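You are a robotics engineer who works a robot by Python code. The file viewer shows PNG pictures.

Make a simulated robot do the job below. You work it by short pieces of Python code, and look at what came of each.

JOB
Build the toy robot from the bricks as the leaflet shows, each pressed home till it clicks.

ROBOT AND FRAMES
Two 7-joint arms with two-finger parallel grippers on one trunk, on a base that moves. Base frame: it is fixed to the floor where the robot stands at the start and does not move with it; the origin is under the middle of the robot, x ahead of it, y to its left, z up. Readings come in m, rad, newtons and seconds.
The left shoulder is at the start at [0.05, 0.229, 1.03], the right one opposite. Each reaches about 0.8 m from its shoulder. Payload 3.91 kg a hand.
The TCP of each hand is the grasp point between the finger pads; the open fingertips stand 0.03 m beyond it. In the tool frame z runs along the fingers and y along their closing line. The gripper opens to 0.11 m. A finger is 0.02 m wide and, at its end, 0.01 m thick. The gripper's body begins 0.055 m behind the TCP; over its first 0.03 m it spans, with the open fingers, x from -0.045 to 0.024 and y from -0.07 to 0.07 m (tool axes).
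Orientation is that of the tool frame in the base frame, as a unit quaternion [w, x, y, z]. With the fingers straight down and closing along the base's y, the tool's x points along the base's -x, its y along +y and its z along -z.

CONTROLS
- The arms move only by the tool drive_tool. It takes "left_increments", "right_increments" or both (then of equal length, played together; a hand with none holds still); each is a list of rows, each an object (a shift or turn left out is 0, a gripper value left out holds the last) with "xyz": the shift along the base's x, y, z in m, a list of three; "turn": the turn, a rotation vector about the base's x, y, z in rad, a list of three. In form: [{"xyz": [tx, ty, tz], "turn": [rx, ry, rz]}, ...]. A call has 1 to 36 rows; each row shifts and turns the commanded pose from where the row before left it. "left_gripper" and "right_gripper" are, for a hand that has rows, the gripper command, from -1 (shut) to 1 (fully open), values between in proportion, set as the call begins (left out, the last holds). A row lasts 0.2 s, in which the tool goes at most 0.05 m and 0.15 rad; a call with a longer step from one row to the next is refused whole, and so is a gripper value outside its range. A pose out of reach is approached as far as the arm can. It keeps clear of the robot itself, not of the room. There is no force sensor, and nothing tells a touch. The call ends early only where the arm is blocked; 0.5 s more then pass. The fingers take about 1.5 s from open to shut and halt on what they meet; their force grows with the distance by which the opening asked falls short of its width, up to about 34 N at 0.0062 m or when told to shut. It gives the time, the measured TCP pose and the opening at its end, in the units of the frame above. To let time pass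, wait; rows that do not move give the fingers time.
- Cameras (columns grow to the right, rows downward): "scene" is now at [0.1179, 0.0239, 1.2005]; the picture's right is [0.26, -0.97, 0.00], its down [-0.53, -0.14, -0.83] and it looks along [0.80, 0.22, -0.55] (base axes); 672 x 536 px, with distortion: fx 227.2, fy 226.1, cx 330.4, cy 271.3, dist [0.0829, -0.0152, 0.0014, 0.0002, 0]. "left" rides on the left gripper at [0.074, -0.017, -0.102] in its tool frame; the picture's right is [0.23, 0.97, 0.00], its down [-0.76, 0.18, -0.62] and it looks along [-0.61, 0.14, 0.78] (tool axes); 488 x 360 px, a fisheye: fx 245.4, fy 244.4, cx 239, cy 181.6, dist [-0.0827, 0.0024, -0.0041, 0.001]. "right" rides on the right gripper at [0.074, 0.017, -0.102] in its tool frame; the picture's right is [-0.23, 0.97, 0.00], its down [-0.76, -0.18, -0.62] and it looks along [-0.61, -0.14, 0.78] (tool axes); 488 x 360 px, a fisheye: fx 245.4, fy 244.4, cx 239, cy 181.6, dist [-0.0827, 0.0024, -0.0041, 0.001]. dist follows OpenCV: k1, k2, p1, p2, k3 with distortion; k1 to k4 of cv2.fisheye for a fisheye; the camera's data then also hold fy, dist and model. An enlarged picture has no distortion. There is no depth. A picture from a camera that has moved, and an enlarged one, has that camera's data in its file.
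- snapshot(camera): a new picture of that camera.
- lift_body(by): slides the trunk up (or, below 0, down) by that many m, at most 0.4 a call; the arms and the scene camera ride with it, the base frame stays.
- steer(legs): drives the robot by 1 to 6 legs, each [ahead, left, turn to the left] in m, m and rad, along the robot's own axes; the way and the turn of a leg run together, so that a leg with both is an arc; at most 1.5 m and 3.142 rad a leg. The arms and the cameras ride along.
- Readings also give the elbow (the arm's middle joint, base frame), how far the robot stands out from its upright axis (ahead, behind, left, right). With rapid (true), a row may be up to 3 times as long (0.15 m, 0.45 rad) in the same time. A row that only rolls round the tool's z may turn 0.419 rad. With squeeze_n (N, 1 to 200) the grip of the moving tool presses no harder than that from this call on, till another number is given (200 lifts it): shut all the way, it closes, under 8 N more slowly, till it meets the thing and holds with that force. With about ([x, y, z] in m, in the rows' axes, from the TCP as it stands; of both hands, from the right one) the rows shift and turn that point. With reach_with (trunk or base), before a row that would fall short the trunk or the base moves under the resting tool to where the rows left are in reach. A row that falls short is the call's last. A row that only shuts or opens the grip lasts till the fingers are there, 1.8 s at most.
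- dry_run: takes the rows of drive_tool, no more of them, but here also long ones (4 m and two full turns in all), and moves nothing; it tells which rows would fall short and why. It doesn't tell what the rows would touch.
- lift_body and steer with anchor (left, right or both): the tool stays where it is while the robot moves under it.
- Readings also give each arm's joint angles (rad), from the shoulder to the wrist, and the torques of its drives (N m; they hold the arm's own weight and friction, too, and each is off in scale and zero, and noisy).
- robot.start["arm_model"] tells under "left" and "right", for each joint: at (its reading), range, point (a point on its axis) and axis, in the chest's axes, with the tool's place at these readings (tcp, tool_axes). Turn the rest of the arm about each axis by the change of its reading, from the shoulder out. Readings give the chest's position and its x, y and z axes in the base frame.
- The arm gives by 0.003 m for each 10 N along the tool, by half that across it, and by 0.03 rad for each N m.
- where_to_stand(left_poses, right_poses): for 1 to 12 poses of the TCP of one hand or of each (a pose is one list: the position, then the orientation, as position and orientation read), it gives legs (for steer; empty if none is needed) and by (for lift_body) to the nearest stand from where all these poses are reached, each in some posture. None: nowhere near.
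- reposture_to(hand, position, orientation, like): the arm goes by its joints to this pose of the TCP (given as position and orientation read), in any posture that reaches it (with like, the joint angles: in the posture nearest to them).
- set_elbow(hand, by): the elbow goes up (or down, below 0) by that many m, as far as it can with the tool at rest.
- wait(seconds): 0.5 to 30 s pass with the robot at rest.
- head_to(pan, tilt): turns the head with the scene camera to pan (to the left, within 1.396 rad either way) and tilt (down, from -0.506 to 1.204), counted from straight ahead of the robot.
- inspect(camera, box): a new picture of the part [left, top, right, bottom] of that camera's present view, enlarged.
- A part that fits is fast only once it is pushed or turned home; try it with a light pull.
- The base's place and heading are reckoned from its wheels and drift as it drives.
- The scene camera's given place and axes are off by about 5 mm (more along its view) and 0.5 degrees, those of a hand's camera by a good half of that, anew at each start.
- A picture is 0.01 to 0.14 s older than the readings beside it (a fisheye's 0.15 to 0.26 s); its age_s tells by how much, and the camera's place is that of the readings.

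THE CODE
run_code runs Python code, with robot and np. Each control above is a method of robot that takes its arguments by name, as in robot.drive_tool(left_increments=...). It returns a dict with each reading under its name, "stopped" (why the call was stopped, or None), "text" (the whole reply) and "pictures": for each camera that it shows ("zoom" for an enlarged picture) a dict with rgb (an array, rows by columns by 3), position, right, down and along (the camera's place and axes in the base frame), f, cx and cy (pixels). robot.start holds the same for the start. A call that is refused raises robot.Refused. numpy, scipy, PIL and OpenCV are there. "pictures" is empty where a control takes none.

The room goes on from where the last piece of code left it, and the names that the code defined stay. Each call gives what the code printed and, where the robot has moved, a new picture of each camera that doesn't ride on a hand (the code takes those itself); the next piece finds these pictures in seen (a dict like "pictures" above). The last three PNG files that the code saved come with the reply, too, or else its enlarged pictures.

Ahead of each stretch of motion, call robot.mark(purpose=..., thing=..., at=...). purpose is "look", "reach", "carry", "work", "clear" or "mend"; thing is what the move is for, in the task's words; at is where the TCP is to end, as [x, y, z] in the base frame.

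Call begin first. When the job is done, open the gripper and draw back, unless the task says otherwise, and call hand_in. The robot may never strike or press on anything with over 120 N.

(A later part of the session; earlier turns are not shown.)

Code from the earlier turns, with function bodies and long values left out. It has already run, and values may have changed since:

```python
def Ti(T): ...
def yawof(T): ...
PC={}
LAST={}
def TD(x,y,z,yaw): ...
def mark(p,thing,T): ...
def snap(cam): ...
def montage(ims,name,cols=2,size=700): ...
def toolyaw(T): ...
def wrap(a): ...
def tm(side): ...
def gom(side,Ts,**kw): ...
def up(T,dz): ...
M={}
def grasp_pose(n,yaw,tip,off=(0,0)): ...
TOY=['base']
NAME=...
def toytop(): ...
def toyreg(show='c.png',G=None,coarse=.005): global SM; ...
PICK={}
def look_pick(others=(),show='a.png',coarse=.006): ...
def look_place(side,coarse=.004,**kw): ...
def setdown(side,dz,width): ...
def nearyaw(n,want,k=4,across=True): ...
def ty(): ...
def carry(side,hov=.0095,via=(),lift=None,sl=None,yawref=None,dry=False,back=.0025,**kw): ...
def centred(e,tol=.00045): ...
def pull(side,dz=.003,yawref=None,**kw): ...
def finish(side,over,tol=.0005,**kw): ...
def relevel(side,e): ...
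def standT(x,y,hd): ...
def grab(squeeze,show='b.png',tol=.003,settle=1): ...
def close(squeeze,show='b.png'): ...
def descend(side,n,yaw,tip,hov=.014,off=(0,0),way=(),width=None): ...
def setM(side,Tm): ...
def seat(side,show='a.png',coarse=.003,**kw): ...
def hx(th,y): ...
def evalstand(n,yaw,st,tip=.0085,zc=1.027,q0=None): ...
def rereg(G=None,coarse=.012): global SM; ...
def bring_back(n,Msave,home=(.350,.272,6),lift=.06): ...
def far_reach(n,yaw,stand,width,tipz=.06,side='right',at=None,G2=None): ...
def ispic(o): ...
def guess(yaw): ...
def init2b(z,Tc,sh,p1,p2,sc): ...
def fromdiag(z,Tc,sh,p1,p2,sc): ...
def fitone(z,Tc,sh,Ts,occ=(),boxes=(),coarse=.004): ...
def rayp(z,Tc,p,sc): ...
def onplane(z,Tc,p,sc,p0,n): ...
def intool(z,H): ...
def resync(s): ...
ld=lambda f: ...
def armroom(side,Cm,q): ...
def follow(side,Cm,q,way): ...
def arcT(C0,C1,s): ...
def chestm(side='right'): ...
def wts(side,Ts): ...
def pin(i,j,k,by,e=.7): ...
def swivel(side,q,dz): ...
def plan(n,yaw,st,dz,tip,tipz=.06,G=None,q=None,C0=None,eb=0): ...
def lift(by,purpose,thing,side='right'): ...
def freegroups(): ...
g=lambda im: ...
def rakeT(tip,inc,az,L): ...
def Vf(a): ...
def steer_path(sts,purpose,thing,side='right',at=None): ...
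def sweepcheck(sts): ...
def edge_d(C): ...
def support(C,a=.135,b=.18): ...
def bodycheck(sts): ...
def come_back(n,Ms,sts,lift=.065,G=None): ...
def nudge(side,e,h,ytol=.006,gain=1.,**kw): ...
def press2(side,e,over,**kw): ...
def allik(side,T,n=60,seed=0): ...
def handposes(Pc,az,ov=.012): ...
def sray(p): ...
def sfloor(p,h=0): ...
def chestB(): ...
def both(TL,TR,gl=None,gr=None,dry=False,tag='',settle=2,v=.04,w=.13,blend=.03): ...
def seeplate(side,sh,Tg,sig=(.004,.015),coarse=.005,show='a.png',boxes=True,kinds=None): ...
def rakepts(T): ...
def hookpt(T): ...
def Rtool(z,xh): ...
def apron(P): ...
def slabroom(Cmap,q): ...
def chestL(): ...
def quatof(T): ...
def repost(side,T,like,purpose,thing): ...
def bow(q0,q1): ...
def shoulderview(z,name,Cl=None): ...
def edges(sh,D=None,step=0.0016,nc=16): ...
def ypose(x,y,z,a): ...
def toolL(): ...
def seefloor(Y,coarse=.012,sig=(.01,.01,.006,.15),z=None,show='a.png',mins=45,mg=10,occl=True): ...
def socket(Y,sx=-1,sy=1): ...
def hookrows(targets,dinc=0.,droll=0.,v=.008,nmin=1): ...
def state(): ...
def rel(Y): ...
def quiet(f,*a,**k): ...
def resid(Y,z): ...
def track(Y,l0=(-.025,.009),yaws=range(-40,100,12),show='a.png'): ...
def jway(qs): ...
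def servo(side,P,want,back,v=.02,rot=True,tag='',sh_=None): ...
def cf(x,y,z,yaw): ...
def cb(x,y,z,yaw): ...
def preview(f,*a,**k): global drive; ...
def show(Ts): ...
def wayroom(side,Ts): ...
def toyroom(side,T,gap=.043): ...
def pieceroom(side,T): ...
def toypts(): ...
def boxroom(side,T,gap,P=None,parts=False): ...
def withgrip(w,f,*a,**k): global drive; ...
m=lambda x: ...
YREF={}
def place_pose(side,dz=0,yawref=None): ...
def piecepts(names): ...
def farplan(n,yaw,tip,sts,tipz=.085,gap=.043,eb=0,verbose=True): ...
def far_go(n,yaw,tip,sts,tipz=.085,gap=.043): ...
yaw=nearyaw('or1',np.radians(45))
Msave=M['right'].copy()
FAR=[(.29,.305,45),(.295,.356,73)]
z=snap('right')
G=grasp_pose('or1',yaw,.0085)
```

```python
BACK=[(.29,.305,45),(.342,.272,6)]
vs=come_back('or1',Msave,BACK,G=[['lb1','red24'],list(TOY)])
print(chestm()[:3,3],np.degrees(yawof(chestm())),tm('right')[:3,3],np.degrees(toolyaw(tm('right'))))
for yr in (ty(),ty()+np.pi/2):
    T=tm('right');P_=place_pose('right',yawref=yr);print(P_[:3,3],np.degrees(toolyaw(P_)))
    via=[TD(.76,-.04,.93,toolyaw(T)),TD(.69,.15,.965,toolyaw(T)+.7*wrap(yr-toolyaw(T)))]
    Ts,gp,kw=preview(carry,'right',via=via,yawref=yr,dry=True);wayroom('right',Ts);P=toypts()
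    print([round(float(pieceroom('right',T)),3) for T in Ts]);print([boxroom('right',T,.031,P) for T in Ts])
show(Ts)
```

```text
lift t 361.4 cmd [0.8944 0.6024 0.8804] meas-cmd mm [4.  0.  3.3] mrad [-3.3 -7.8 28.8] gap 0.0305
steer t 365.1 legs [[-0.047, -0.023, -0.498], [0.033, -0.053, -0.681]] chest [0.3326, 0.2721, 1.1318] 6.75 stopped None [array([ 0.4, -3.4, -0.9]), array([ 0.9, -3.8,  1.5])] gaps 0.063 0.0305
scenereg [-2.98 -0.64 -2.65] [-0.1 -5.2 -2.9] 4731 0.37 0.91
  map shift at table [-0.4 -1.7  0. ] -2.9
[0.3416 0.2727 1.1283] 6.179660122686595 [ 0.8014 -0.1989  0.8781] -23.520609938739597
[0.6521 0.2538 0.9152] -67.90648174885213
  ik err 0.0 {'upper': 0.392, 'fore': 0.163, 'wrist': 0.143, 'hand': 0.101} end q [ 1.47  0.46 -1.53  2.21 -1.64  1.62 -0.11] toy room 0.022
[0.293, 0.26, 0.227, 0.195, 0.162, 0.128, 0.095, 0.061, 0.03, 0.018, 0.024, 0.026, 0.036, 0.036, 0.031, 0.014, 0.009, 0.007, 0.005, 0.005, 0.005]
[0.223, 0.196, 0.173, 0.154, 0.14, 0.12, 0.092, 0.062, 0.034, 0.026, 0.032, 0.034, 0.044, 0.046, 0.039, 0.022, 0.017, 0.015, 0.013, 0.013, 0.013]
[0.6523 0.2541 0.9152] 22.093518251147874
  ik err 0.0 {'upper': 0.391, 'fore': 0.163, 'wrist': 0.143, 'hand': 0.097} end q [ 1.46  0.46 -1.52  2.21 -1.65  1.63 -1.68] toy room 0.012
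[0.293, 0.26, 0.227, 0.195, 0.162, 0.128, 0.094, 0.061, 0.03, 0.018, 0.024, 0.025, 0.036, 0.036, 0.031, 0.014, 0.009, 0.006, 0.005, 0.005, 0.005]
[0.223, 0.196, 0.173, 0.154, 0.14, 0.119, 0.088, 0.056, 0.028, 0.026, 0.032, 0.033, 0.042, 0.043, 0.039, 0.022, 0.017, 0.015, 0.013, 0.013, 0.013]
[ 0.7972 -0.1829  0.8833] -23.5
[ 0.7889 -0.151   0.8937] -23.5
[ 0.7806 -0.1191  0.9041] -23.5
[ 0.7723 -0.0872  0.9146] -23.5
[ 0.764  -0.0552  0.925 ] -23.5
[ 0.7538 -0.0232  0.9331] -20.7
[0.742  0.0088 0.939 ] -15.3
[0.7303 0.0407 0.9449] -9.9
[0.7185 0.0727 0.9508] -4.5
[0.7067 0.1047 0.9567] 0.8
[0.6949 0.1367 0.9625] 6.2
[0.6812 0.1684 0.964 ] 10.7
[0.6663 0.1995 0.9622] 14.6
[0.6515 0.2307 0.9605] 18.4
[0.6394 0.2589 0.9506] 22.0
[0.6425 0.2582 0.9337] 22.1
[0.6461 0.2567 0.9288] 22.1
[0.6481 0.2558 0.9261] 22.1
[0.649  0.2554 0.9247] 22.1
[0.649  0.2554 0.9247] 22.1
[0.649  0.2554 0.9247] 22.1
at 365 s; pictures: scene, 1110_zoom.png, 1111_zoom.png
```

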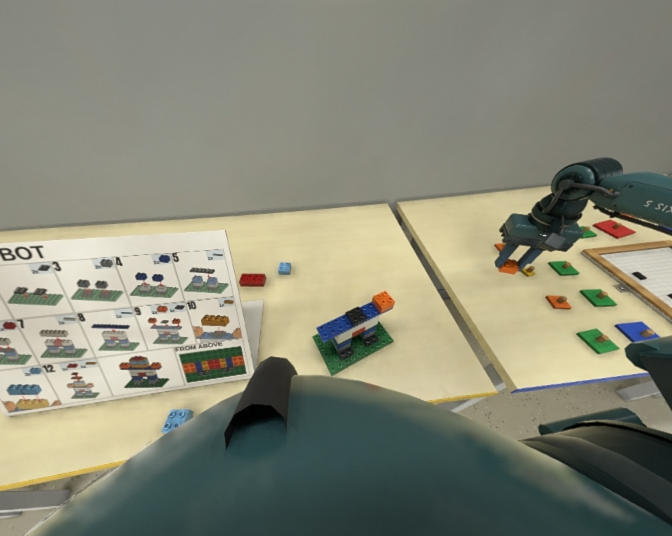

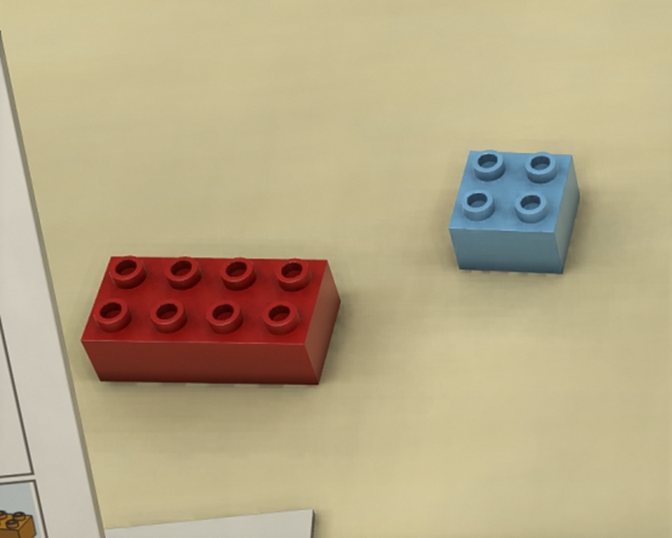

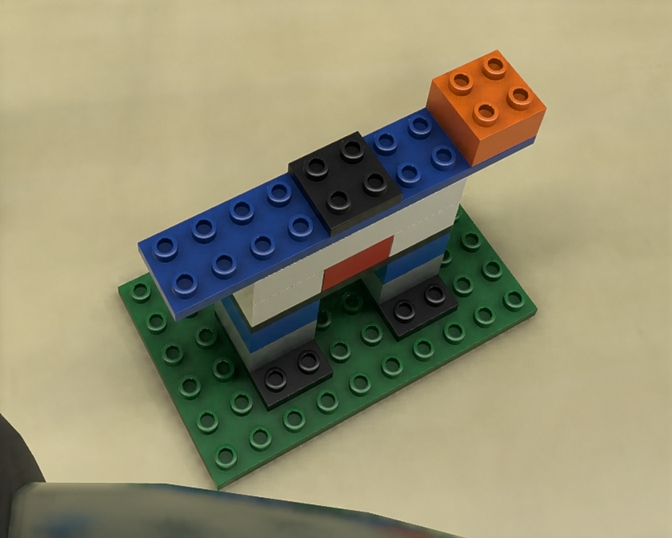

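```python
yr=ty()+np.pi/2;YREF['right']=yr
via=[TD(.76,-.04,.935,toolyaw(tm('right'))+.2),TD(.69,.15,.967,yr-.25)]
carry('right',via=via,yawref=yr,hov=.011);e=look_place('right',coarse=.006)
e=nudge('right',e,.0052);print(centred(e,.0006))
```

```text
dry 21 every row is in reach
carry or1 t 369.4 cmd [0.6402 0.2579 0.9285] meas-cmd mm [ 1.7 -4.2  1.4] mrad [-0.8 -6.3 23.5] gap 0.0305
inhand: bottom centre in tool mm [ 0.37  0.16 37.58] mrad [-9.8  3.8 -2.8] change [-0.18  0.12  0.33  2.84  0.86  1.5 ] sd [0.12 0.09 0.16 3.77 2.84 2.62] 240 0.41 0.86
toyview: tool-pred [ 0.63 -3.98 -0.08] [  0.8 -11.5  22. ] hand change [ 0.   -0.07 -0.19 -0.74  1.94 -0.5 ] fit 2759 0.32 0.89
  piece-place (toy axes) mm [ 1.51 -3.18 11.07] mrad [ 5.2  5.4 23. ] sd [0.08 0.06 0.12 0.5  0.49 0.59 0.11 0.08 0.15 3.3  2.49 2.34]
trim t 370.1 cmd [0.6426 0.2605 0.9227] meas-cmd mm [ 0.5 -5.2  1.3] mrad [-2.7 -6.7  6.9] gap 0.0305
toyview: tool-pred [-1.34  0.37  0.37] [ -0.2 -10.3   5.2] hand change [ 0.14 -0.15 -0.11 -5.84 -1.04 -2.01] fit 2769 0.3 0.91
  piece-place (toy axes) mm [-0.64 -1.02  5.46] mrad [ 4.8 -0.8  3.1] sd [0.07 0.07 0.11 0.5  0.49 0.58 0.1  0.08 0.14 3.21 2.28 2.36]
  NOT centred [-0.69 -1.02]
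False
at 370 s; pictures: scene, a.png
```

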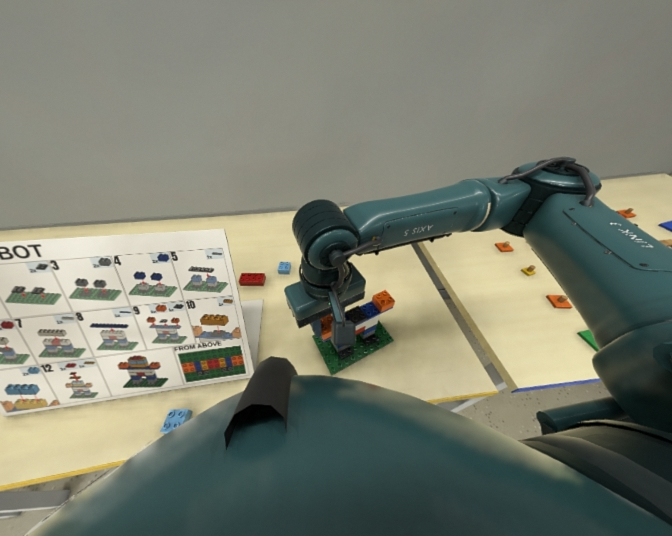

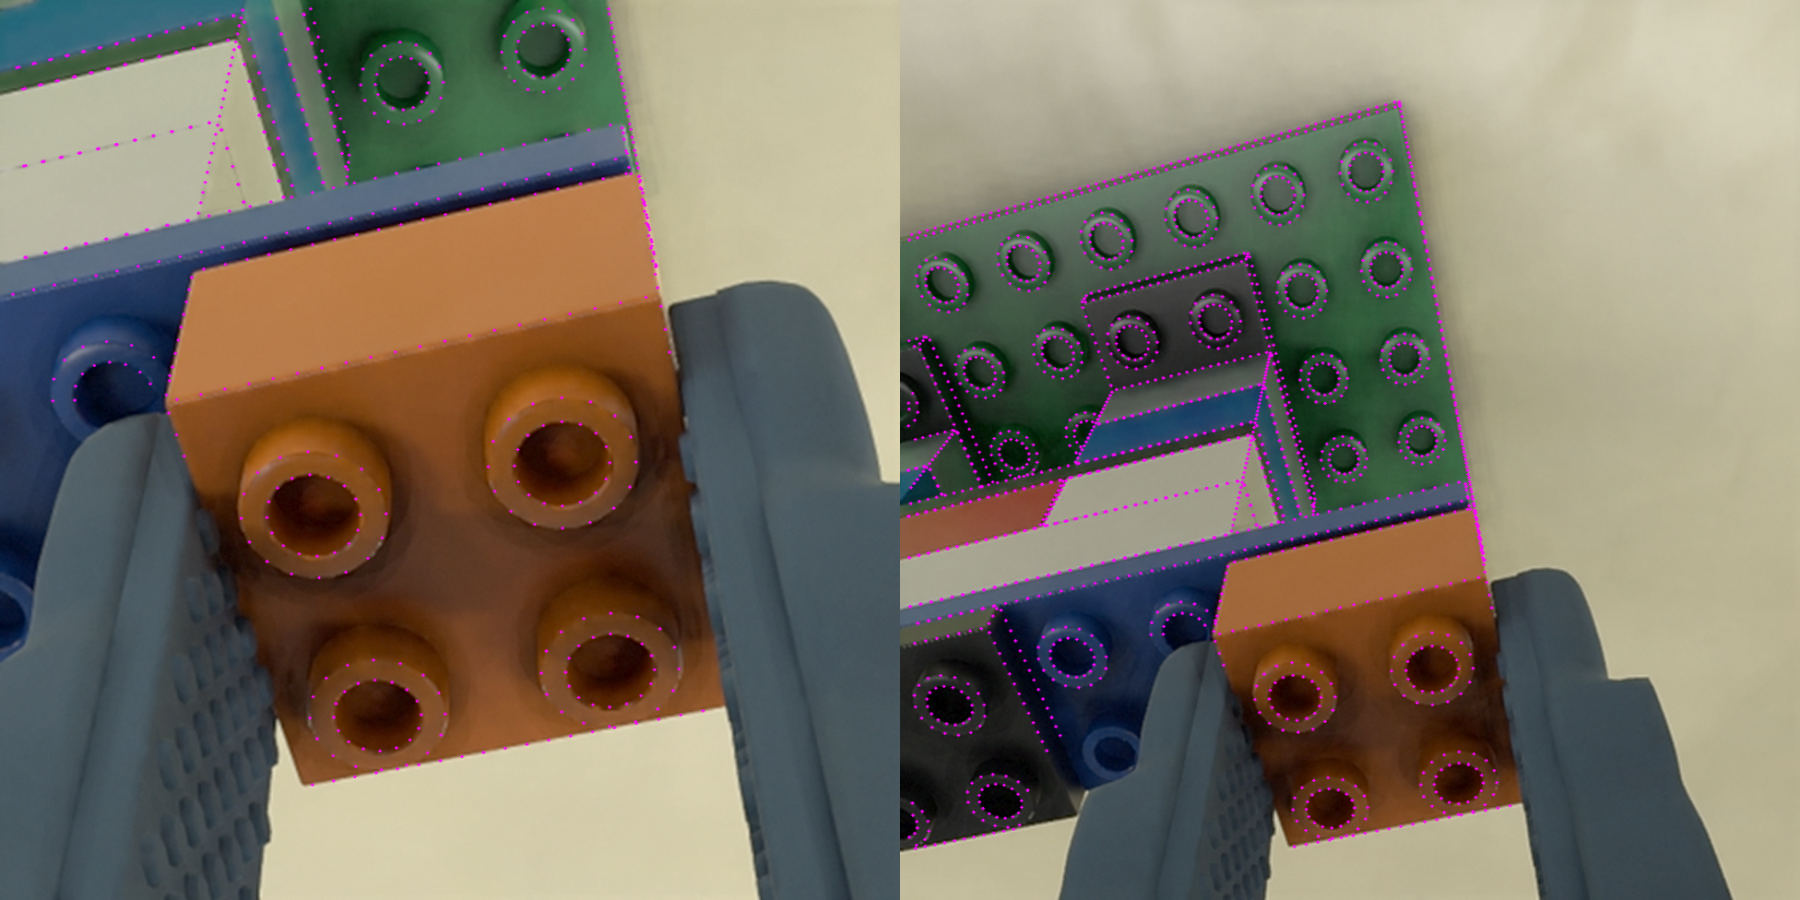

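```python
e=nudge('right',e,.0051)
if centred(e,.0006): e=press2('right',e,.0058)
```

```text
trim t 370.8 cmd [0.6438 0.2603 0.9223] meas-cmd mm [ 0.9 -4.1  1.5] mrad [-2.7 -6.7  1.8] gap 0.0305
toyview: tool-pred [ 0.13 -0.4  -0.32] [  1.1 -11.2   1.1] hand change [-0.07  0.08  0.11  2.41  0.74  0.12] fit 2782 0.32 0.9
  piece-place (toy axes) mm [ 0.36 -0.05  4.89] mrad [5.3 2.4 4.3] sd [0.07 0.06 0.11 0.46 0.48 0.57 0.11 0.09 0.15 3.5  2.37 2.41]
  centred [ 0.31 -0.05]
press t 372.1 cmd [0.6437 0.2604 0.9116] meas-cmd mm [ 1.2 -5.   6.4] mrad [-2.3 -8.6  0.7] gap 0.0305
  force (13.0, array([-1. , -1.6, 14.1]))
toyview: tool-pred [-0.48  0.06 -1.61] [  1.3 -13.5   3.1] hand change [-0.   -0.04 -0.07 -0.65  0.92  0.12] fit 2672 0.3 0.89
  piece-place (toy axes) mm [-0.05  0.06 -0.18] mrad [6.6 1.1 3.2] sd [0.07 0.07 0.11 0.52 0.48 0.57 0.13 0.09 0.16 3.54 2.68 2.36]
at 372 s; pictures: scene, a.png
```

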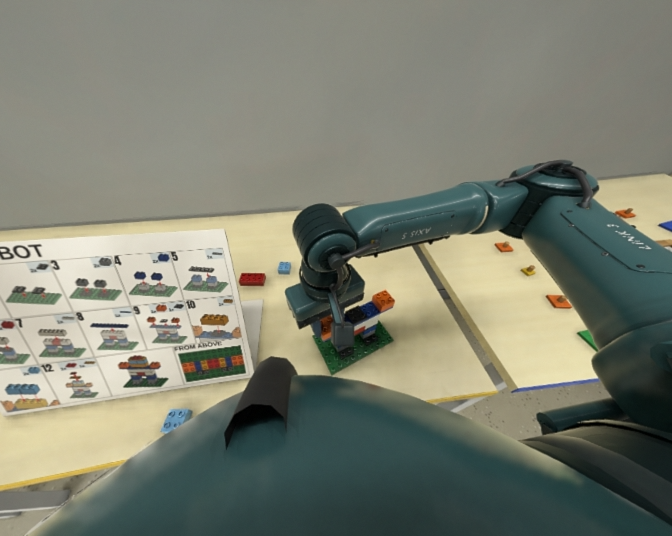

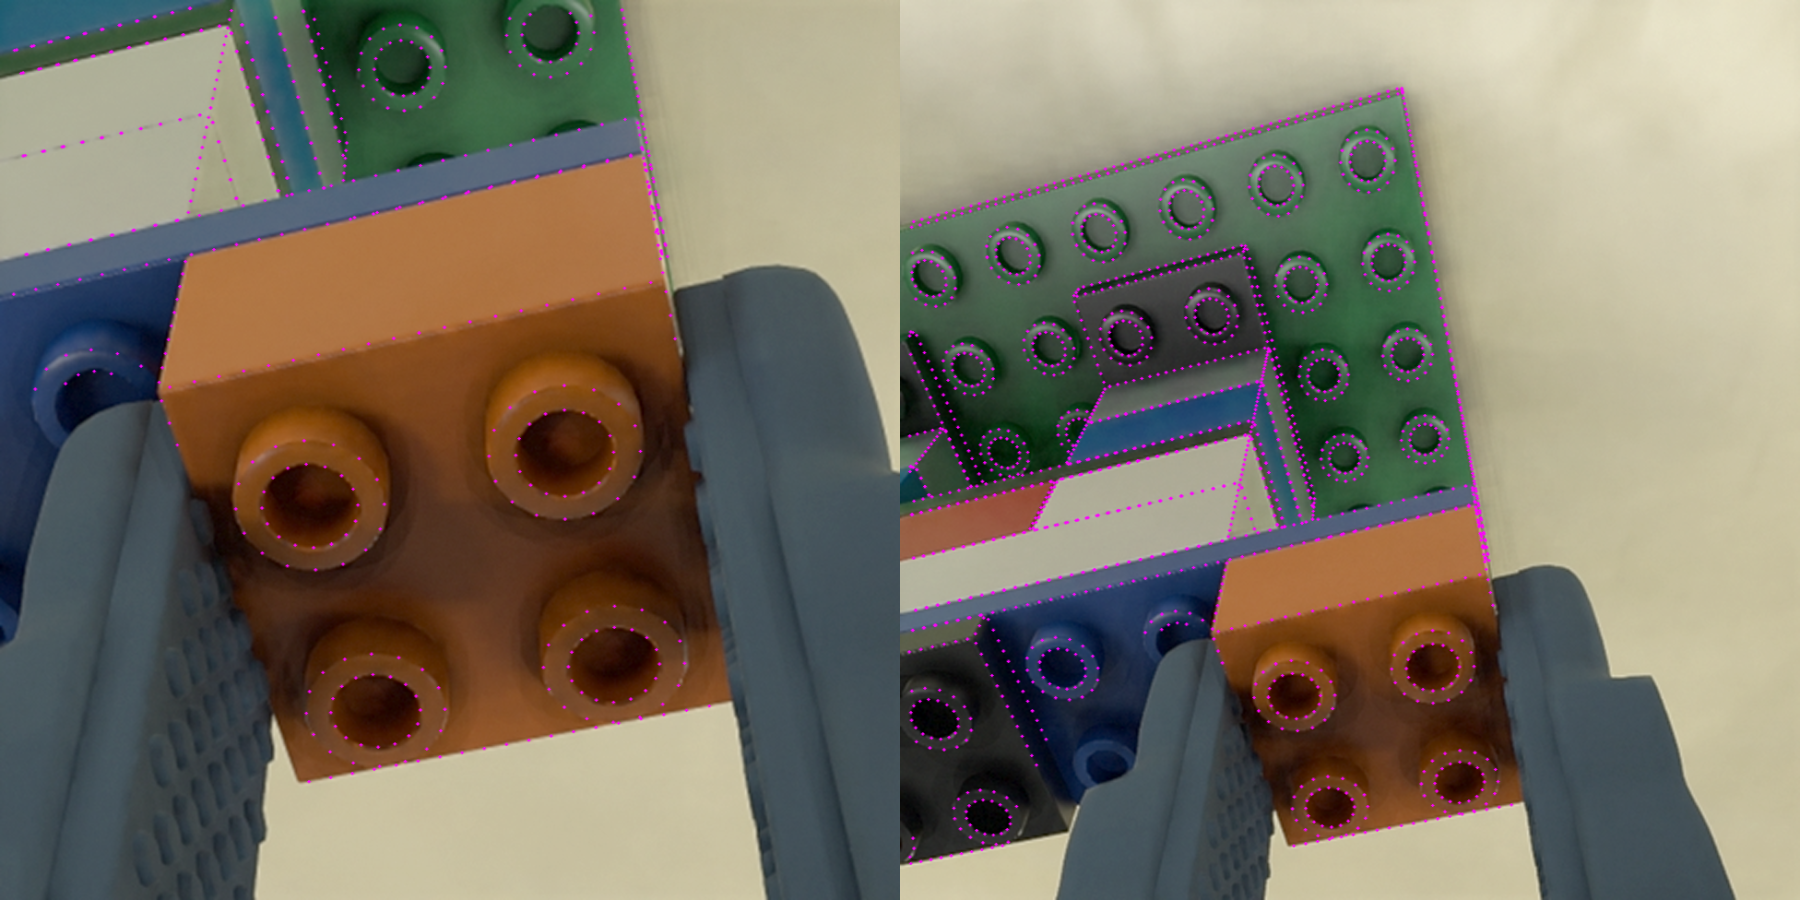

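```python
z0=LAST['right_position'][2];e=pull('right',dz=.003);rose=LAST['right_position'][2]-z0
if e[2]<.0007 and rose>.0015:
    setdown('right',min(.003,rose),.043);YREF.clear()
    yaw=nearyaw('yel',np.radians(23),k=2);print(np.degrees(yaw))
    for st in [(.295,.356,73),(.30,.37,78),(.305,.36,82),(.305,.39,80),(.31,.34,86),(.31,.38,84),(.30,.40,76),(.295,.42,72),(.31,.31,90)]:
        farplan('yel',yaw,.0085,[(.29,.305,45),st]);bodycheck([(.29,.305,45),st])
```

```text
pull t 373.0 cmd [0.6437 0.2604 0.9205] meas-cmd mm [ 0.5 -3.5  2.9] mrad [ 2.8 -3.5  0.7] gap 0.0305
  force (-1.7, array([-0.1,  0.3, -1.9])) hand rose mm 5.4
toyview: tool-pred [-0.54  0.22 -1.52] [ -6.6 -15.1   2.6] hand change [ 0.11 -0.07 -0.15 -1.75 -1.73 -0.37] fit 2729 0.3 0.88
  piece-place (toy axes) mm [ 0.11  0.13 -0.16] mrad [ 6.8 -8.5  2.2] sd [0.07 0.07 0.11 0.52 0.49 0.57 0.1  0.09 0.14 3.55 2.32 2.36]
set down t 373.5 cmd [0.6437 0.2604 0.9175] meas-cmd mm [ 2.  -3.   1.2] mrad [-0.8 -6.3  2.6] gap 0.0305
open t 374.1 cmd [0.6437 0.2604 0.9175] meas-cmd mm [ 1.9 -3.2  1.3] mrad [-2.3 -8.6  2.6] gap 0.0437
22.699769931544566
yel 23 (0.295, 0.356, 73) ik 0.0 0.0 sweep {'upper': 0.032, 'fore': 0.054, 'wrist': 0.127, 'hand': 0.049} down {'upper': 0.012, 'fore': 0.035, 'wrist': 0.127, 'hand': 0.05} others 0.044 q [ 1.24  1.2  -1.51  1.21 -1.6   1.3  -2.25] home pose [ 0.857 -0.208  0.89 ] -44
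body room [[0.047, 0.034, 0.025, 0.018, 0.015, 0.015, 0.019], [0.019, 0.013, 0.009, 0.008, 0.008, 0.011, 0.016]]
yel 23 (0.3, 0.37, 78) ik 0.0 0.0 sweep {'upper': 0.034, 'fore': 0.065, 'wrist': 0.127, 'hand': 0.049} down {'upper': 0.019, 'fore': 0.05, 'wrist': 0.127, 'hand': 0.05} others 0.044 q [ 1.24  1.4  -1.57  1.36 -1.56  1.24 -2.22] home pose [ 0.799 -0.251  0.89 ] -49
body room [[0.047, 0.034, 0.025, 0.018, 0.015, 0.015, 0.019], [0.019, 0.011, 0.006, 0.004, 0.005, 0.01, 0.017]]
yel 23 (0.305, 0.36, 82) ik 0.0 0.0 sweep {'upper': 0.037, 'fore': 0.07, 'wrist': 0.127, 'hand': 0.049} down {'upper': 0.024, 'fore': 0.058, 'wrist': 0.127, 'hand': 0.05} others 0.044 q [ 1.24  1.49 -1.6   1.4  -1.53  1.21 -2.21] home pose [ 0.771 -0.274  0.89 ] -53
body room [[0.047, 0.034, 0.025, 0.018, 0.015, 0.015, 0.019], [0.019, 0.01, 0.005, 0.003, 0.005, 0.01, 0.019]]
yel 23 (0.305, 0.39, 80) ik 0.0 0.0 sweep {'upper': 0.036, 'fore': 0.07, 'wrist': 0.127, 'hand': 0.049} down {'upper': 0.023, 'fore': 0.059, 'wrist': 0.127, 'hand': 0.05} others 0.044 q [ 1.24  1.52 -1.62  1.46 -1.54  1.2  -2.21] home pose [ 0.76  -0.267  0.89 ] -51
body room [[0.047, 0.034, 0.025, 0.018, 0.015, 0.015, 0.019], [0.019, 0.009, 0.002, -0.0, 0.001, 0.006, 0.014]]
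yel 23 (0.31, 0.34, 86) ik 0.0 0.0 sweep {'upper': 0.04, 'fore': 0.074, 'wrist': 0.127, 'hand': 0.049} down {'upper': 0.028, 'fore': 0.062, 'wrist': 0.127, 'hand': 0.05} others 0.044 q [ 1.25  1.55 -1.64  1.4  -1.51  1.19 -2.19] home pose [ 0.751 -0.294  0.89 ] -57
body room [[0.047, 0.034, 0.025, 0.018, 0.015, 0.015, 0.019], [0.019, 0.01, 0.005, 0.003, 0.006, 0.012, 0.022]]
yel 23 (0.31, 0.38, 84) ik 0.0 0.0 sweep {'upper': 0.038, 'fore': 0.075, 'wrist': 0.127, 'hand': 0.049} down {'upper': 0.028, 'fore': 0.065, 'wrist': 0.127, 'hand': 0.05} others 0.044 q [ 1.26  1.61 -1.66  1.49 -1.53  1.17 -2.2 ] home pose [ 0.731 -0.288  0.89 ] -55
body room [[0.047, 0.034, 0.025, 0.018, 0.015, 0.015, 0.019], [0.019, 0.008, 0.001, -0.002, 0.0, 0.006, 0.017]]
yel 23 (0.3, 0.4, 76) ik 0.0 0.0 sweep {'upper': 0.033, 'fore': 0.065, 'wrist': 0.127, 'hand': 0.049} down {'upper': 0.018, 'fore': 0.051, 'wrist': 0.127, 'hand': 0.05} others 0.044 q [ 1.24  1.43 -1.58  1.42 -1.57  1.23 -2.22] home pose [ 0.789 -0.245  0.89 ] -47
body room [[0.047, 0.034, 0.025, 0.018, 0.015, 0.015, 0.019], [0.019, 0.01, 0.004, 0.001, 0.002, 0.006, 0.013]]
yel 23 (0.295, 0.42, 72) ik 0.0 0.0 sweep {'upper': 0.029, 'fore': 0.058, 'wrist': 0.127, 'hand': 0.049} down {'upper': 0.014, 'fore': 0.043, 'wrist': 0.127, 'hand': 0.05} others 0.044 q [ 1.24  1.37 -1.56  1.41 -1.58  1.25 -2.25] home pose [ 0.807 -0.225  0.89 ] -43
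body room [[0.047, 0.034, 0.025, 0.018, 0.015, 0.015, 0.019], [0.019, 0.01, 0.005, 0.002, 0.003, 0.006, 0.012]]
yel 23 (0.31, 0.31, 90) ik 0.0 0.0 sweep {'upper': 0.043, 'fore': 0.073, 'wrist': 0.127, 'hand': 0.049} down {'upper': 0.029, 'fore': 0.061, 'wrist': 0.127, 'hand': 0.05} others 0.044 q [ 1.25  1.57 -1.66  1.34 -1.48  1.18 -2.21] home pose [ 0.74  -0.318  0.89 ] -61
body room [[0.047, 0.034, 0.025, 0.018, 0.015, 0.015, 0.019], [0.019, 0.011, 0.008, 0.008, 0.013, 0.021, 0.032]]
at 374 s; pictures: scene, a.png
```

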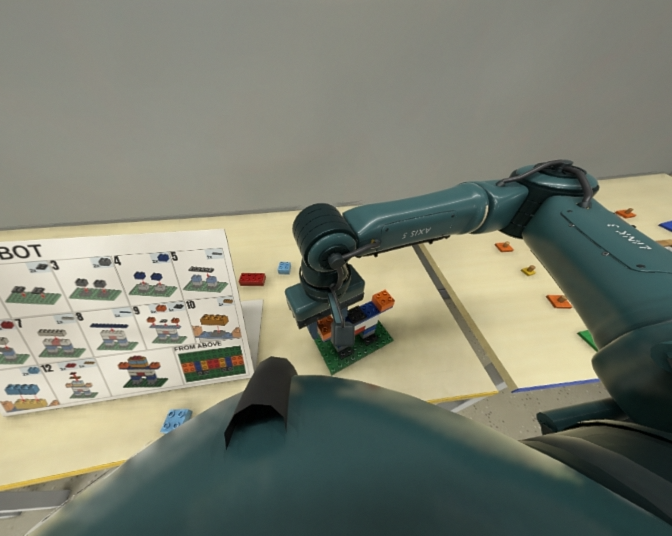

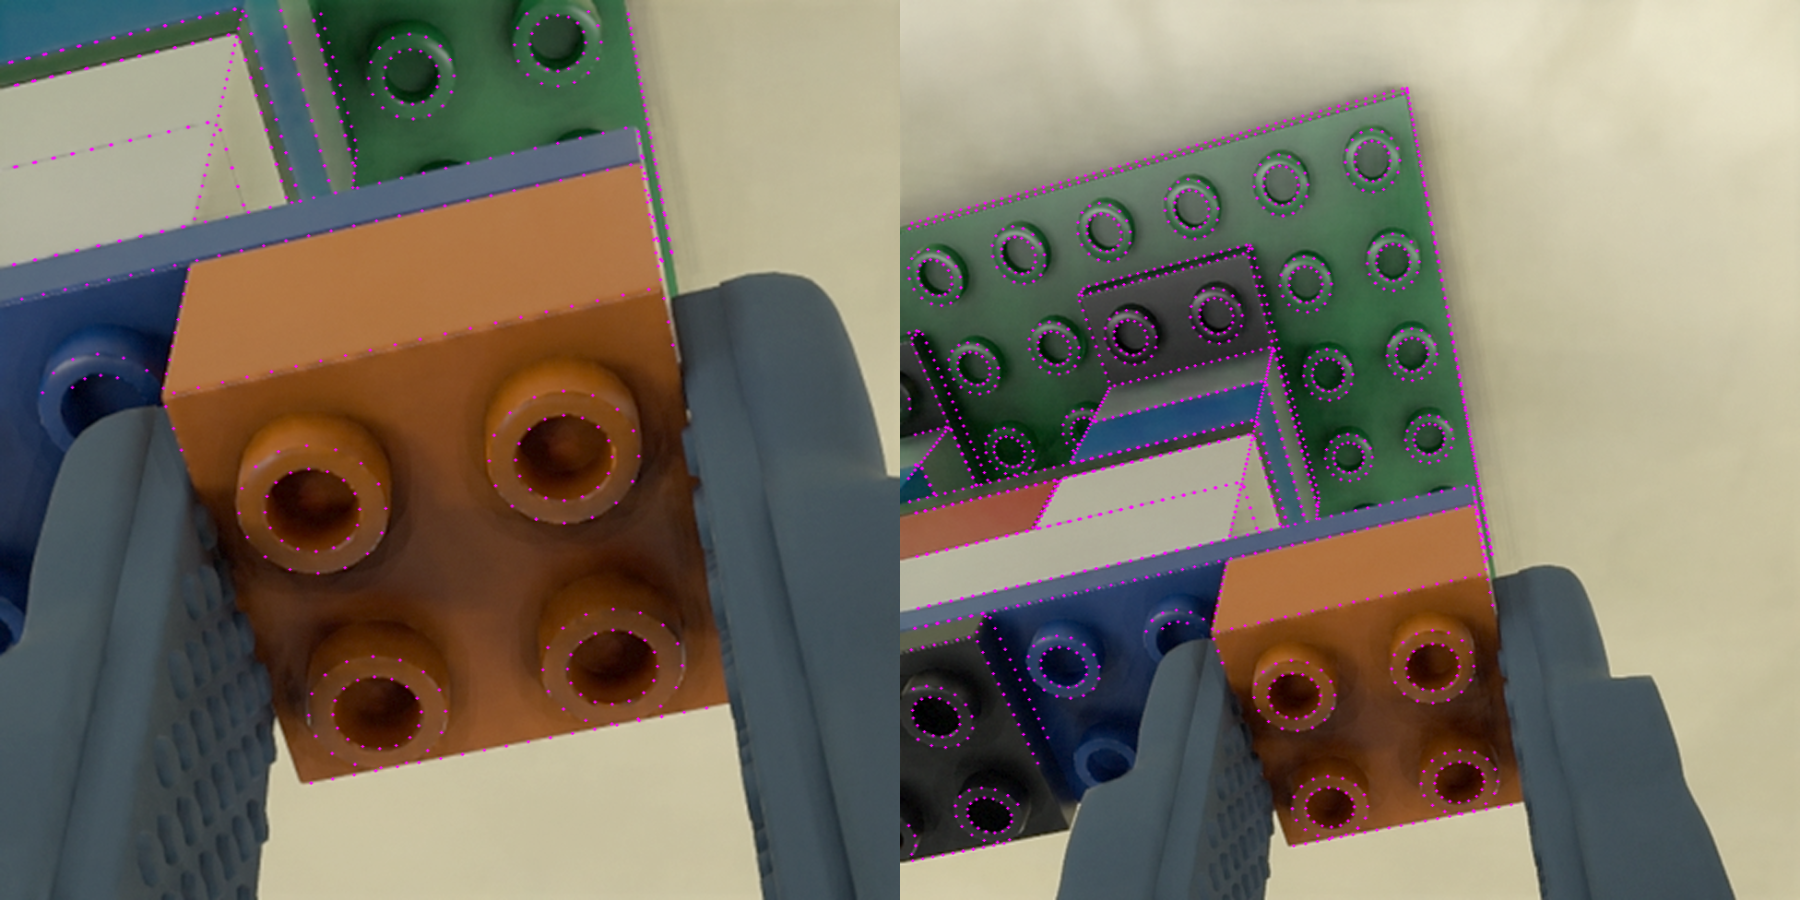

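```python
for st in [(.295,.356,74),(.302,.35,80),(.306,.345,84)]:
    for eb in (0,.04,.07):
        print(eb,end=' ');farplan('yel',yaw,.0085,[(.29,.305,45),st],eb=eb)
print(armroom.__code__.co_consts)
for st in [(.295,.42,75),(.30,.40,80),(.305,.38,84),(.295,.38,76)]:
    for y_ in (45,-45):
        farplan('redpl',nearyaw('redpl',np.radians(y_)),.0072,[(.29,.305,45),st],eb=.04)
```

```text
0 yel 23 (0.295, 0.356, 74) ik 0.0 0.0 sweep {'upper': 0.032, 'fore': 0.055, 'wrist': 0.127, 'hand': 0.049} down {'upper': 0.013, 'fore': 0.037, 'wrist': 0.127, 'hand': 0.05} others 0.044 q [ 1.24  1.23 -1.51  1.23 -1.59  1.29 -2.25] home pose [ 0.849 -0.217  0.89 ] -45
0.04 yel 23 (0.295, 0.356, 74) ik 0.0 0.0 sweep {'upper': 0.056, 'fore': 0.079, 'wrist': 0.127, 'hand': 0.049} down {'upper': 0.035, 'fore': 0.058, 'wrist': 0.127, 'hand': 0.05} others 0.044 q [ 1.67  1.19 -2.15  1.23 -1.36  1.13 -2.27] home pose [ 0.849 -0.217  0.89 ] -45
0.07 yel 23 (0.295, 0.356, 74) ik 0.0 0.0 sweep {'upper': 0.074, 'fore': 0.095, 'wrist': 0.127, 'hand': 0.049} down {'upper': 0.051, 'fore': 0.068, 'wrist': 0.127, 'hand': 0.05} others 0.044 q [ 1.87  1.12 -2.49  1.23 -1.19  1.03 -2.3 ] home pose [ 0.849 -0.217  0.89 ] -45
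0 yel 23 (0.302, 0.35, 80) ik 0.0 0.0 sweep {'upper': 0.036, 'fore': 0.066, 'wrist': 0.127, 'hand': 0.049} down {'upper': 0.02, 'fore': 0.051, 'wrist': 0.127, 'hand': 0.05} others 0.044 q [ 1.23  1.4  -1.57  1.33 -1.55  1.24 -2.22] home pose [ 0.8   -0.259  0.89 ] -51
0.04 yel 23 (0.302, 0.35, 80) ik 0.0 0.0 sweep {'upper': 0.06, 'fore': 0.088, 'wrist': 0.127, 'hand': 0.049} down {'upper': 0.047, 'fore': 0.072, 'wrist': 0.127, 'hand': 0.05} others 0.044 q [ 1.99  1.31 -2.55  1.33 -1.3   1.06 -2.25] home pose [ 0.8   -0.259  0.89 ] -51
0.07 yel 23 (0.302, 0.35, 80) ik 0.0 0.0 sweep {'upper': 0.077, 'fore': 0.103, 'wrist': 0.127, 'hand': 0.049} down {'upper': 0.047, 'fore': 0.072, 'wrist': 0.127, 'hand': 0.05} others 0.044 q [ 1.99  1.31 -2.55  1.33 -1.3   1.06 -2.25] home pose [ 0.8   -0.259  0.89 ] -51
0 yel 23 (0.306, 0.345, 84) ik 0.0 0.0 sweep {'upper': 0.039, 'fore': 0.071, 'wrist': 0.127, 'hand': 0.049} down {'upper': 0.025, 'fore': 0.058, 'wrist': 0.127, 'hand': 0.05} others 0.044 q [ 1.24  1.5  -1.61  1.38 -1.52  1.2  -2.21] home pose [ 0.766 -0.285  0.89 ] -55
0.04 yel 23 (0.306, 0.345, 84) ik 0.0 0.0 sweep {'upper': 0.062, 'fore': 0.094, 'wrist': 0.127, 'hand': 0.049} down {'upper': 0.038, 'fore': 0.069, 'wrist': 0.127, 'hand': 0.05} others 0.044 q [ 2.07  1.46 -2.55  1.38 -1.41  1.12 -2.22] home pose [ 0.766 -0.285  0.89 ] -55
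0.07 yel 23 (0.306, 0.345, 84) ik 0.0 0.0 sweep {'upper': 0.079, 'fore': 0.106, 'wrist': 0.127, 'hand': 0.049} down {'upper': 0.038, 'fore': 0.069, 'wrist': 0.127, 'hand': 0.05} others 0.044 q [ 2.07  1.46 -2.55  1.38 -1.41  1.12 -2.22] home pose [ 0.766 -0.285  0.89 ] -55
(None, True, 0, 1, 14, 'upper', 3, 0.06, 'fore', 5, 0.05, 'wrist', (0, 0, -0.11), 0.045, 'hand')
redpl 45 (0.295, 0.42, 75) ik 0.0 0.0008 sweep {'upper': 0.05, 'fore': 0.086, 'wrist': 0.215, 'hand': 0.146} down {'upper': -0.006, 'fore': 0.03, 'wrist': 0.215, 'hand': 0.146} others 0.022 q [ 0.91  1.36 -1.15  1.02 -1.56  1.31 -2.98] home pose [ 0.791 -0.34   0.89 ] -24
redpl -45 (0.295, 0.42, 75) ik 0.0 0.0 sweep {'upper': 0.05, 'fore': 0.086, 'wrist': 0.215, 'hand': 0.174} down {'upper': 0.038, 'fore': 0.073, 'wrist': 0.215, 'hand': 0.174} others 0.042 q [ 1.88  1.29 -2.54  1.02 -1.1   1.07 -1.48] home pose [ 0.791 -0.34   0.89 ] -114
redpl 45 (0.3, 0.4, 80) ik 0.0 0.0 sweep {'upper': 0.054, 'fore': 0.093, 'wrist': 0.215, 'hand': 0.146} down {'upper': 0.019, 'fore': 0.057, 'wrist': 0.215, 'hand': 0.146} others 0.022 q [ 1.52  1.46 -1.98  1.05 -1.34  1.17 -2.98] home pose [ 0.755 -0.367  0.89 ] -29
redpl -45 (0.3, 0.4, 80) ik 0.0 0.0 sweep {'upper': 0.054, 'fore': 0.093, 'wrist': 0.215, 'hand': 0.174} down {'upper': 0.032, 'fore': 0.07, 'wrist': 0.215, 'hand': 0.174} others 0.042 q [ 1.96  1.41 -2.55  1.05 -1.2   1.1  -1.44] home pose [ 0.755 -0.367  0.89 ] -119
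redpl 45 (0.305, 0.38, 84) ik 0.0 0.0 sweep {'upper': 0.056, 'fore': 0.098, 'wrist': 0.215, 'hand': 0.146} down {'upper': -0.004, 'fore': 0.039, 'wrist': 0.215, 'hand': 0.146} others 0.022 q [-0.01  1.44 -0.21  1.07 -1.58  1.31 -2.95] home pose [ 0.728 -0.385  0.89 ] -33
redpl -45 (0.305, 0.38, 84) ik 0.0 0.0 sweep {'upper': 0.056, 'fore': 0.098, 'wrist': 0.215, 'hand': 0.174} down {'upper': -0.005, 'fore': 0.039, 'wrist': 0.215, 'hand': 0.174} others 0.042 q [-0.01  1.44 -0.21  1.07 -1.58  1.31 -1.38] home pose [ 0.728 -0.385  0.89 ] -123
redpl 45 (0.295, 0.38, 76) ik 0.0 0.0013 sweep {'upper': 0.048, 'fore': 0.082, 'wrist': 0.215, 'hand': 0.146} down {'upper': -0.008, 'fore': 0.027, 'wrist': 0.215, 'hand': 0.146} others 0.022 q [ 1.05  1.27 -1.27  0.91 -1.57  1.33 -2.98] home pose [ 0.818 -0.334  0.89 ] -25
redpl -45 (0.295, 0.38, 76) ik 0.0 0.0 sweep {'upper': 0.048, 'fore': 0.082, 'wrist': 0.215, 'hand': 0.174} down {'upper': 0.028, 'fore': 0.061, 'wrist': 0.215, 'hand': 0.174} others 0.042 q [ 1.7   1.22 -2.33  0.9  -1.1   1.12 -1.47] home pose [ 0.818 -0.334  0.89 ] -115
at 374 s; pictures: none, as the robot has not moved
```

```python
def farplan(n,yaw,tip,sts,tipz=.085,gap=.043,eb=0,verbose=True,dz=0):
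    G=grasp_pose(n,yaw,tip);H=up(G,tipz-tip);Cm=up(chestm(),dz);Cf=standT(*sts[-1]);Cf[2,3]=Cm[2,3];Th=Cm@Ti(Cf)@H
    q=np.array(LAST['right_joint angles']);T0=up(tm('right'),dz);U=up(T0,max(0,toytop()+.052-T0[2,3]));Mi=TD(*(.45*U[:2,3]+.55*Th[:2,3]),toytop()+.052,toolyaw(U)+.55*wrap(toolyaw(Th)-toolyaw(U)))
    way=([U] if U[2,3]-T0[2,3]>.003 else [])+[Mi,Th]
    qs,err=follow('right',Cm,q,way);q1=qs[-1]
    if eb: q1=swivel('right',q1,eb)
    C=Cm;rs=[]
    for st in sts:
        N=standT(*st);N[2,3]=C[2,3];rs+=[armroom('right',arcT(C,N,s_),q1)[0] for s_ in np.linspace(0,1,13)];C=N
    qd,err2=follow('right',Cf,q1,[G]);rd=[armroom('right',Cf,q_)[0] for q_ in qd]
    oth=[k for k in PC if k not in TOY and k!=n and not PC[k].get('held')]
    if verbose: print(n,round(np.degrees(yaw)),sts[-1],'ik',round(float(err),4),round(float(err2),4),'sweep',{k:round(float(min(r[k] for r in rs)),3) for k in rs[0]},'down',{k:round(float(min(r[k] for r in rd)),3) for k in rd[0]},'others',boxroom('right',G,gap,piecepts(oth)),'q',np.round(qd[-1],2),'home pose',np.round(Th[:3,3],3),round(np.degrees(toolyaw(Th))))
    return way,G
for dz in (.05,.075):
    for st in [(.292,.356,68),(.295,.356,73),(.302,.35,80)]:
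        print(dz,end=' ');farplan('yel',yaw,.0085,[(.29,.305,45),st],dz=dz)
    for st in [(.295,.42,75),(.30,.40,80),(.295,.38,76)]:
        print(dz,end=' ');farplan('redpl',nearyaw('redpl',np.radians(-45)),.0072,[(.29,.305,45),st],dz=dz)
```

```text
0.05 yel 23 (0.292, 0.356, 68) ik 0.0 0.0 sweep {'upper': 0.056, 'fore': 0.066, 'wrist': 0.127, 'hand': 0.049} down {'upper': 0.023, 'fore': 0.033, 'wrist': 0.127, 'hand': 0.05} others 0.044 q [ 1.19  0.98 -1.53  1.01 -1.6   1.23 -2.32] home pose [ 0.898 -0.163  0.89 ] -39
0.05 yel 23 (0.295, 0.356, 73) ik 0.0 0.0 sweep {'upper': 0.063, 'fore': 0.076, 'wrist': 0.127, 'hand': 0.049} down {'upper': 0.036, 'fore': 0.049, 'wrist': 0.127, 'hand': 0.05} others 0.044 q [ 1.18  1.14 -1.56  1.12 -1.57  1.18 -2.28] home pose [ 0.857 -0.208  0.89 ] -44
0.05 yel 23 (0.302, 0.35, 80) ik 0.0 0.0 sweep {'upper': 0.072, 'fore': 0.09, 'wrist': 0.127, 'hand': 0.049} down {'upper': 0.051, 'fore': 0.067, 'wrist': 0.127, 'hand': 0.05} others 0.044 q [ 1.17  1.33 -1.63  1.24 -1.51  1.11 -2.24] home pose [ 0.8   -0.259  0.89 ] -51
0.05 redpl -45 (0.295, 0.42, 75) ik 0.0 0.0 sweep {'upper': 0.062, 'fore': 0.087, 'wrist': 0.215, 'hand': 0.174} down {'upper': 0.04, 'fore': 0.063, 'wrist': 0.215, 'hand': 0.174} others 0.042 q [ 1.13  1.29 -1.62  0.91 -1.36  1.12 -1.47] home pose [ 0.791 -0.34   0.89 ] -114
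0.05 redpl -45 (0.3, 0.4, 80) ik 0.0 0.0 sweep {'upper': 0.068, 'fore': 0.096, 'wrist': 0.215, 'hand': 0.174} down {'upper': 0.05, 'fore': 0.075, 'wrist': 0.215, 'hand': 0.174} others 0.042 q [ 1.13  1.38 -1.69  0.95 -1.29  1.08 -1.46] home pose [ 0.755 -0.367  0.89 ] -119
0.05 redpl -45 (0.295, 0.38, 76) ik 0.0 0.0 sweep {'upper': 0.058, 'fore': 0.081, 'wrist': 0.215, 'hand': 0.174} down {'upper': 0.029, 'fore': 0.05, 'wrist': 0.215, 'hand': 0.174} others 0.042 q [ 1.12  1.19 -1.56  0.78 -1.38  1.17 -1.48] home pose [ 0.818 -0.334  0.89 ] -115
0.075 yel 23 (0.292, 0.356, 68) ik 0.0 0.0 sweep {'upper': 0.069, 'fore': 0.076, 'wrist': 0.127, 'hand': 0.049} down {'upper': 0.033, 'fore': 0.039, 'wrist': 0.127, 'hand': 0.05} others 0.044 q [ 1.15  0.94 -1.54  0.94 -1.59  1.18 -2.35] home pose [ 0.898 -0.163  0.89 ] -39
0.075 yel 23 (0.295, 0.356, 73) ik 0.0 0.0 sweep {'upper': 0.079, 'fore': 0.087, 'wrist': 0.127, 'hand': 0.049} down {'upper': 0.047, 'fore': 0.055, 'wrist': 0.127, 'hand': 0.05} others 0.044 q [ 1.13  1.1  -1.58  1.06 -1.55  1.13 -2.3 ] home pose [ 0.857 -0.208  0.89 ] -44
0.075 yel 23 (0.302, 0.35, 80) ik 0.0 0.0 sweep {'upper': 0.09, 'fore': 0.101, 'wrist': 0.127, 'hand': 0.049} down {'upper': 0.065, 'fore': 0.073, 'wrist': 0.127, 'hand': 0.05} others 0.044 q [ 1.12  1.29 -1.65  1.19 -1.49  1.05 -2.26] home pose [ 0.8   -0.259  0.89 ] -51
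0.075 redpl -45 (0.295, 0.42, 75) ik 0.0 0.0 sweep {'upper': 0.081, 'fore': 0.102, 'wrist': 0.215, 'hand': 0.174} down {'upper': 0.054, 'fore': 0.072, 'wrist': 0.215, 'hand': 0.174} others 0.042 q [ 1.07  1.24 -1.63  0.84 -1.32  1.07 -1.51] home pose [ 0.791 -0.34   0.89 ] -114
0.075 redpl -45 (0.3, 0.4, 80) ik 0.0 0.0 sweep {'upper': 0.088, 'fore': 0.112, 'wrist': 0.215, 'hand': 0.174} down {'upper': 0.064, 'fore': 0.084, 'wrist': 0.215, 'hand': 0.174} others 0.042 q [ 1.07  1.33 -1.71  0.88 -1.24  1.03 -1.5 ] home pose [ 0.755 -0.367  0.89 ] -119
0.075 redpl -45 (0.295, 0.38, 76) ik 0.0 0.0 sweep {'upper': 0.075, 'fore': 0.094, 'wrist': 0.215, 'hand': 0.174} down {'upper': 0.041, 'fore': 0.056, 'wrist': 0.215, 'hand': 0.174} others 0.042 q [ 1.07  1.14 -1.57  0.69 -1.34  1.12 -1.53] home pose [ 0.818 -0.334  0.89 ] -115
at 374 s; pictures: none, as the robot has not moved
```

```python
Tm0=tm('right');resync('right');setM('right',Tm0)
lift(.06,'clear',NAME['or1'])
FAR=[(.29,.305,45),(.298,.355,76)]
G=far_go('yel',yaw,.0085,FAR)
vs=rereg(G=[['lb1','red24']]) if False else None
Tg0=PC['base']['T'].copy();toyreg()
```

```text
lift_body t 375.4 chest [0.3325, 0.2703, 1.1901] stopped None [array([ 1.2, -3.6, -2. ]), array([-0.6, -0.7,  1. ])] gaps 0.063 0.0437 [0.392, 0.295, 0.566, 0.404]
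yel 23 (0.298, 0.355, 76) ik 0.0 0.0 sweep {'upper': 0.076, 'fore': 0.089, 'wrist': 0.127, 'hand': 0.049} down {'upper': 0.049, 'fore': 0.061, 'wrist': 0.127, 'hand': 0.05} others 0.044 q [ 1.16  1.21 -1.61  1.16 -1.53  1.12 -2.27] home pose [ 0.831 -0.228  0.89 ] -47
[0.043, 0.04, 0.037, 0.034, 0.031, 0.038, 0.069, 0.104, 0.137, 0.158, 0.171, 0.19, 0.214, 0.243, 0.258, 0.258, 0.258]
dry 17 every row is in reach
stretch t 378.9 cmd [ 0.8291 -0.2227  0.8928] meas-cmd mm [-1.2 -2.5  2.5] mrad [-5.5  2.4 -1.6] gap 0.0437
[1.267, 1.309, -1.527, 1.288, -1.583, 1.312, -2.231] [0.5391, -0.2292, 1.1629]
{'left': {'upper': 0.364, 'fore': 0.28, 'wrist': 0.228, 'hand': 0.187}, 'right': {'upper': 0.076, 'fore': 0.088, 'wrist': 0.129, 'hand': 0.05}} hand-toy 0.31 tips 0.085 end [0.9374 0.6428 0.891 ]
body room [[0.047, 0.034, 0.025, 0.018, 0.015, 0.015, 0.019], [0.019, 0.012, 0.008, 0.006, 0.007, 0.011, 0.017]]
scenereg [ 1.17 -0.5   2.02] [ 1.4  3.8 -1.3] 833 0.21 0.97
toy moved [0.2  0.39 1.15] 3865 0.77
at 379 s; pictures: scene, c.png
```

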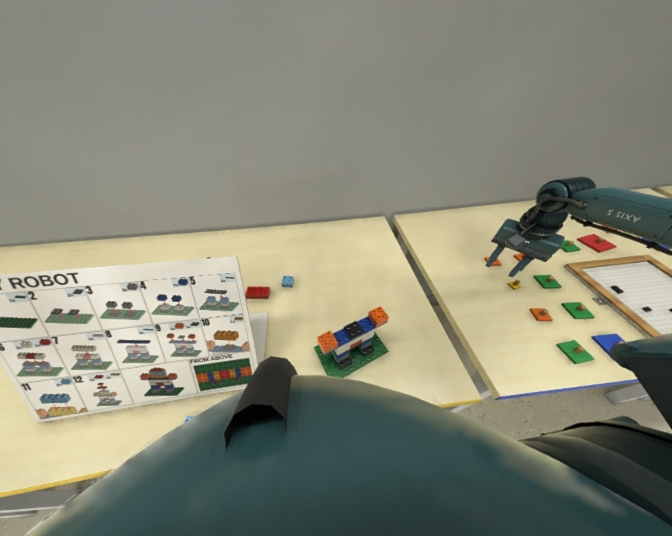

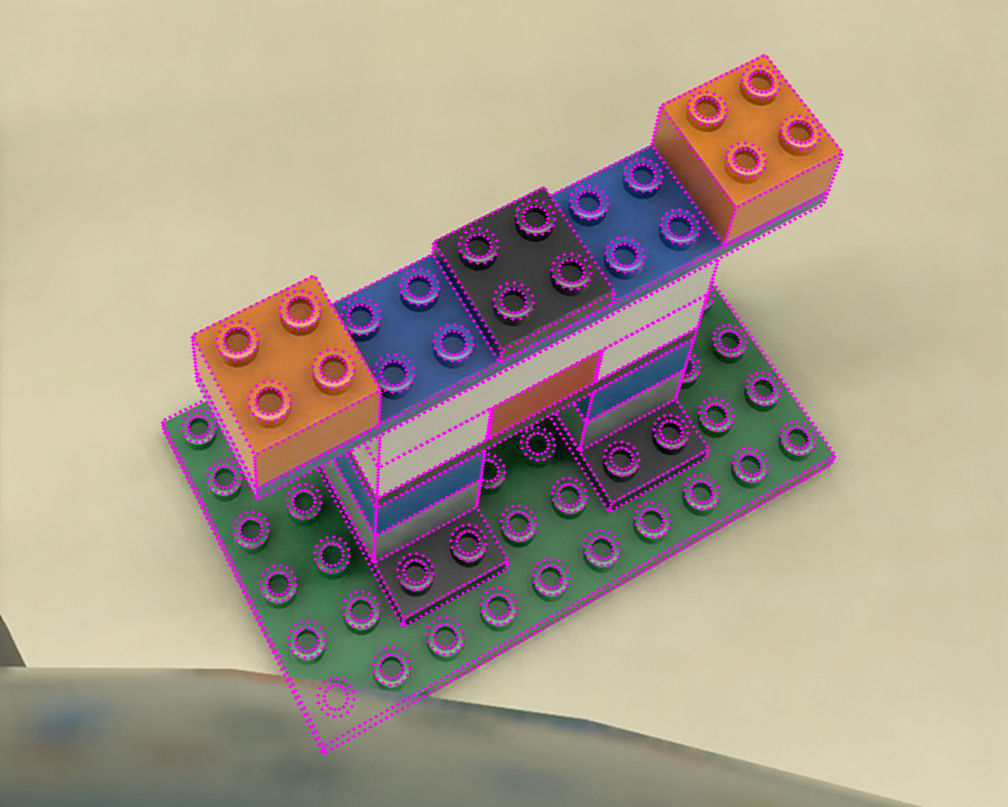

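```python
Msave=M['right'].copy()
steer_path(FAR,'reach',NAME['yel'],at=M['right']@G)
look_pick(coarse=.02)
print(tm('right')[:3,3],np.degrees(toolyaw(tm('right'))),chestm()[:3,3],np.degrees(yawof(chestm())))
G=grasp_pose('yel',yaw,.0085);wayroom('right',[G]);print(boxroom('right',G,.043,piecepts(['green','redpl'])))
```

```text
steer t 382.9 legs [[-0.03, 0.054, 0.677], [0.048, 0.018, 0.541]] chest [0.289, 0.3553, 1.1915] 77.02 stopped None [array([ 3.5, -0.4, -2.9]), array([ 2.9, -2.2,  1.9])] gaps 0.063 0.0437
locate: map-pred mm [2.72 3.33 0.48] mrad [-1.  -2.4 -3.7] sd [0.2  0.21 0.19 2.15 2.15 1.11] 527 0.19 0.94 tips above table 85.5
[0.9342 0.6536 0.891 ] 22.98432531991998 [0.2987 0.3594 1.188 ] 76.4203443135866
  ik err 0.0 {'upper': 0.051, 'fore': 0.063, 'wrist': 0.127, 'hand': 0.05} end q [ 1.12  1.24 -1.58  1.18 -1.54  1.12 -2.26] toy room 0.355
0.044
at 383 s; pictures: scene, a.png
```

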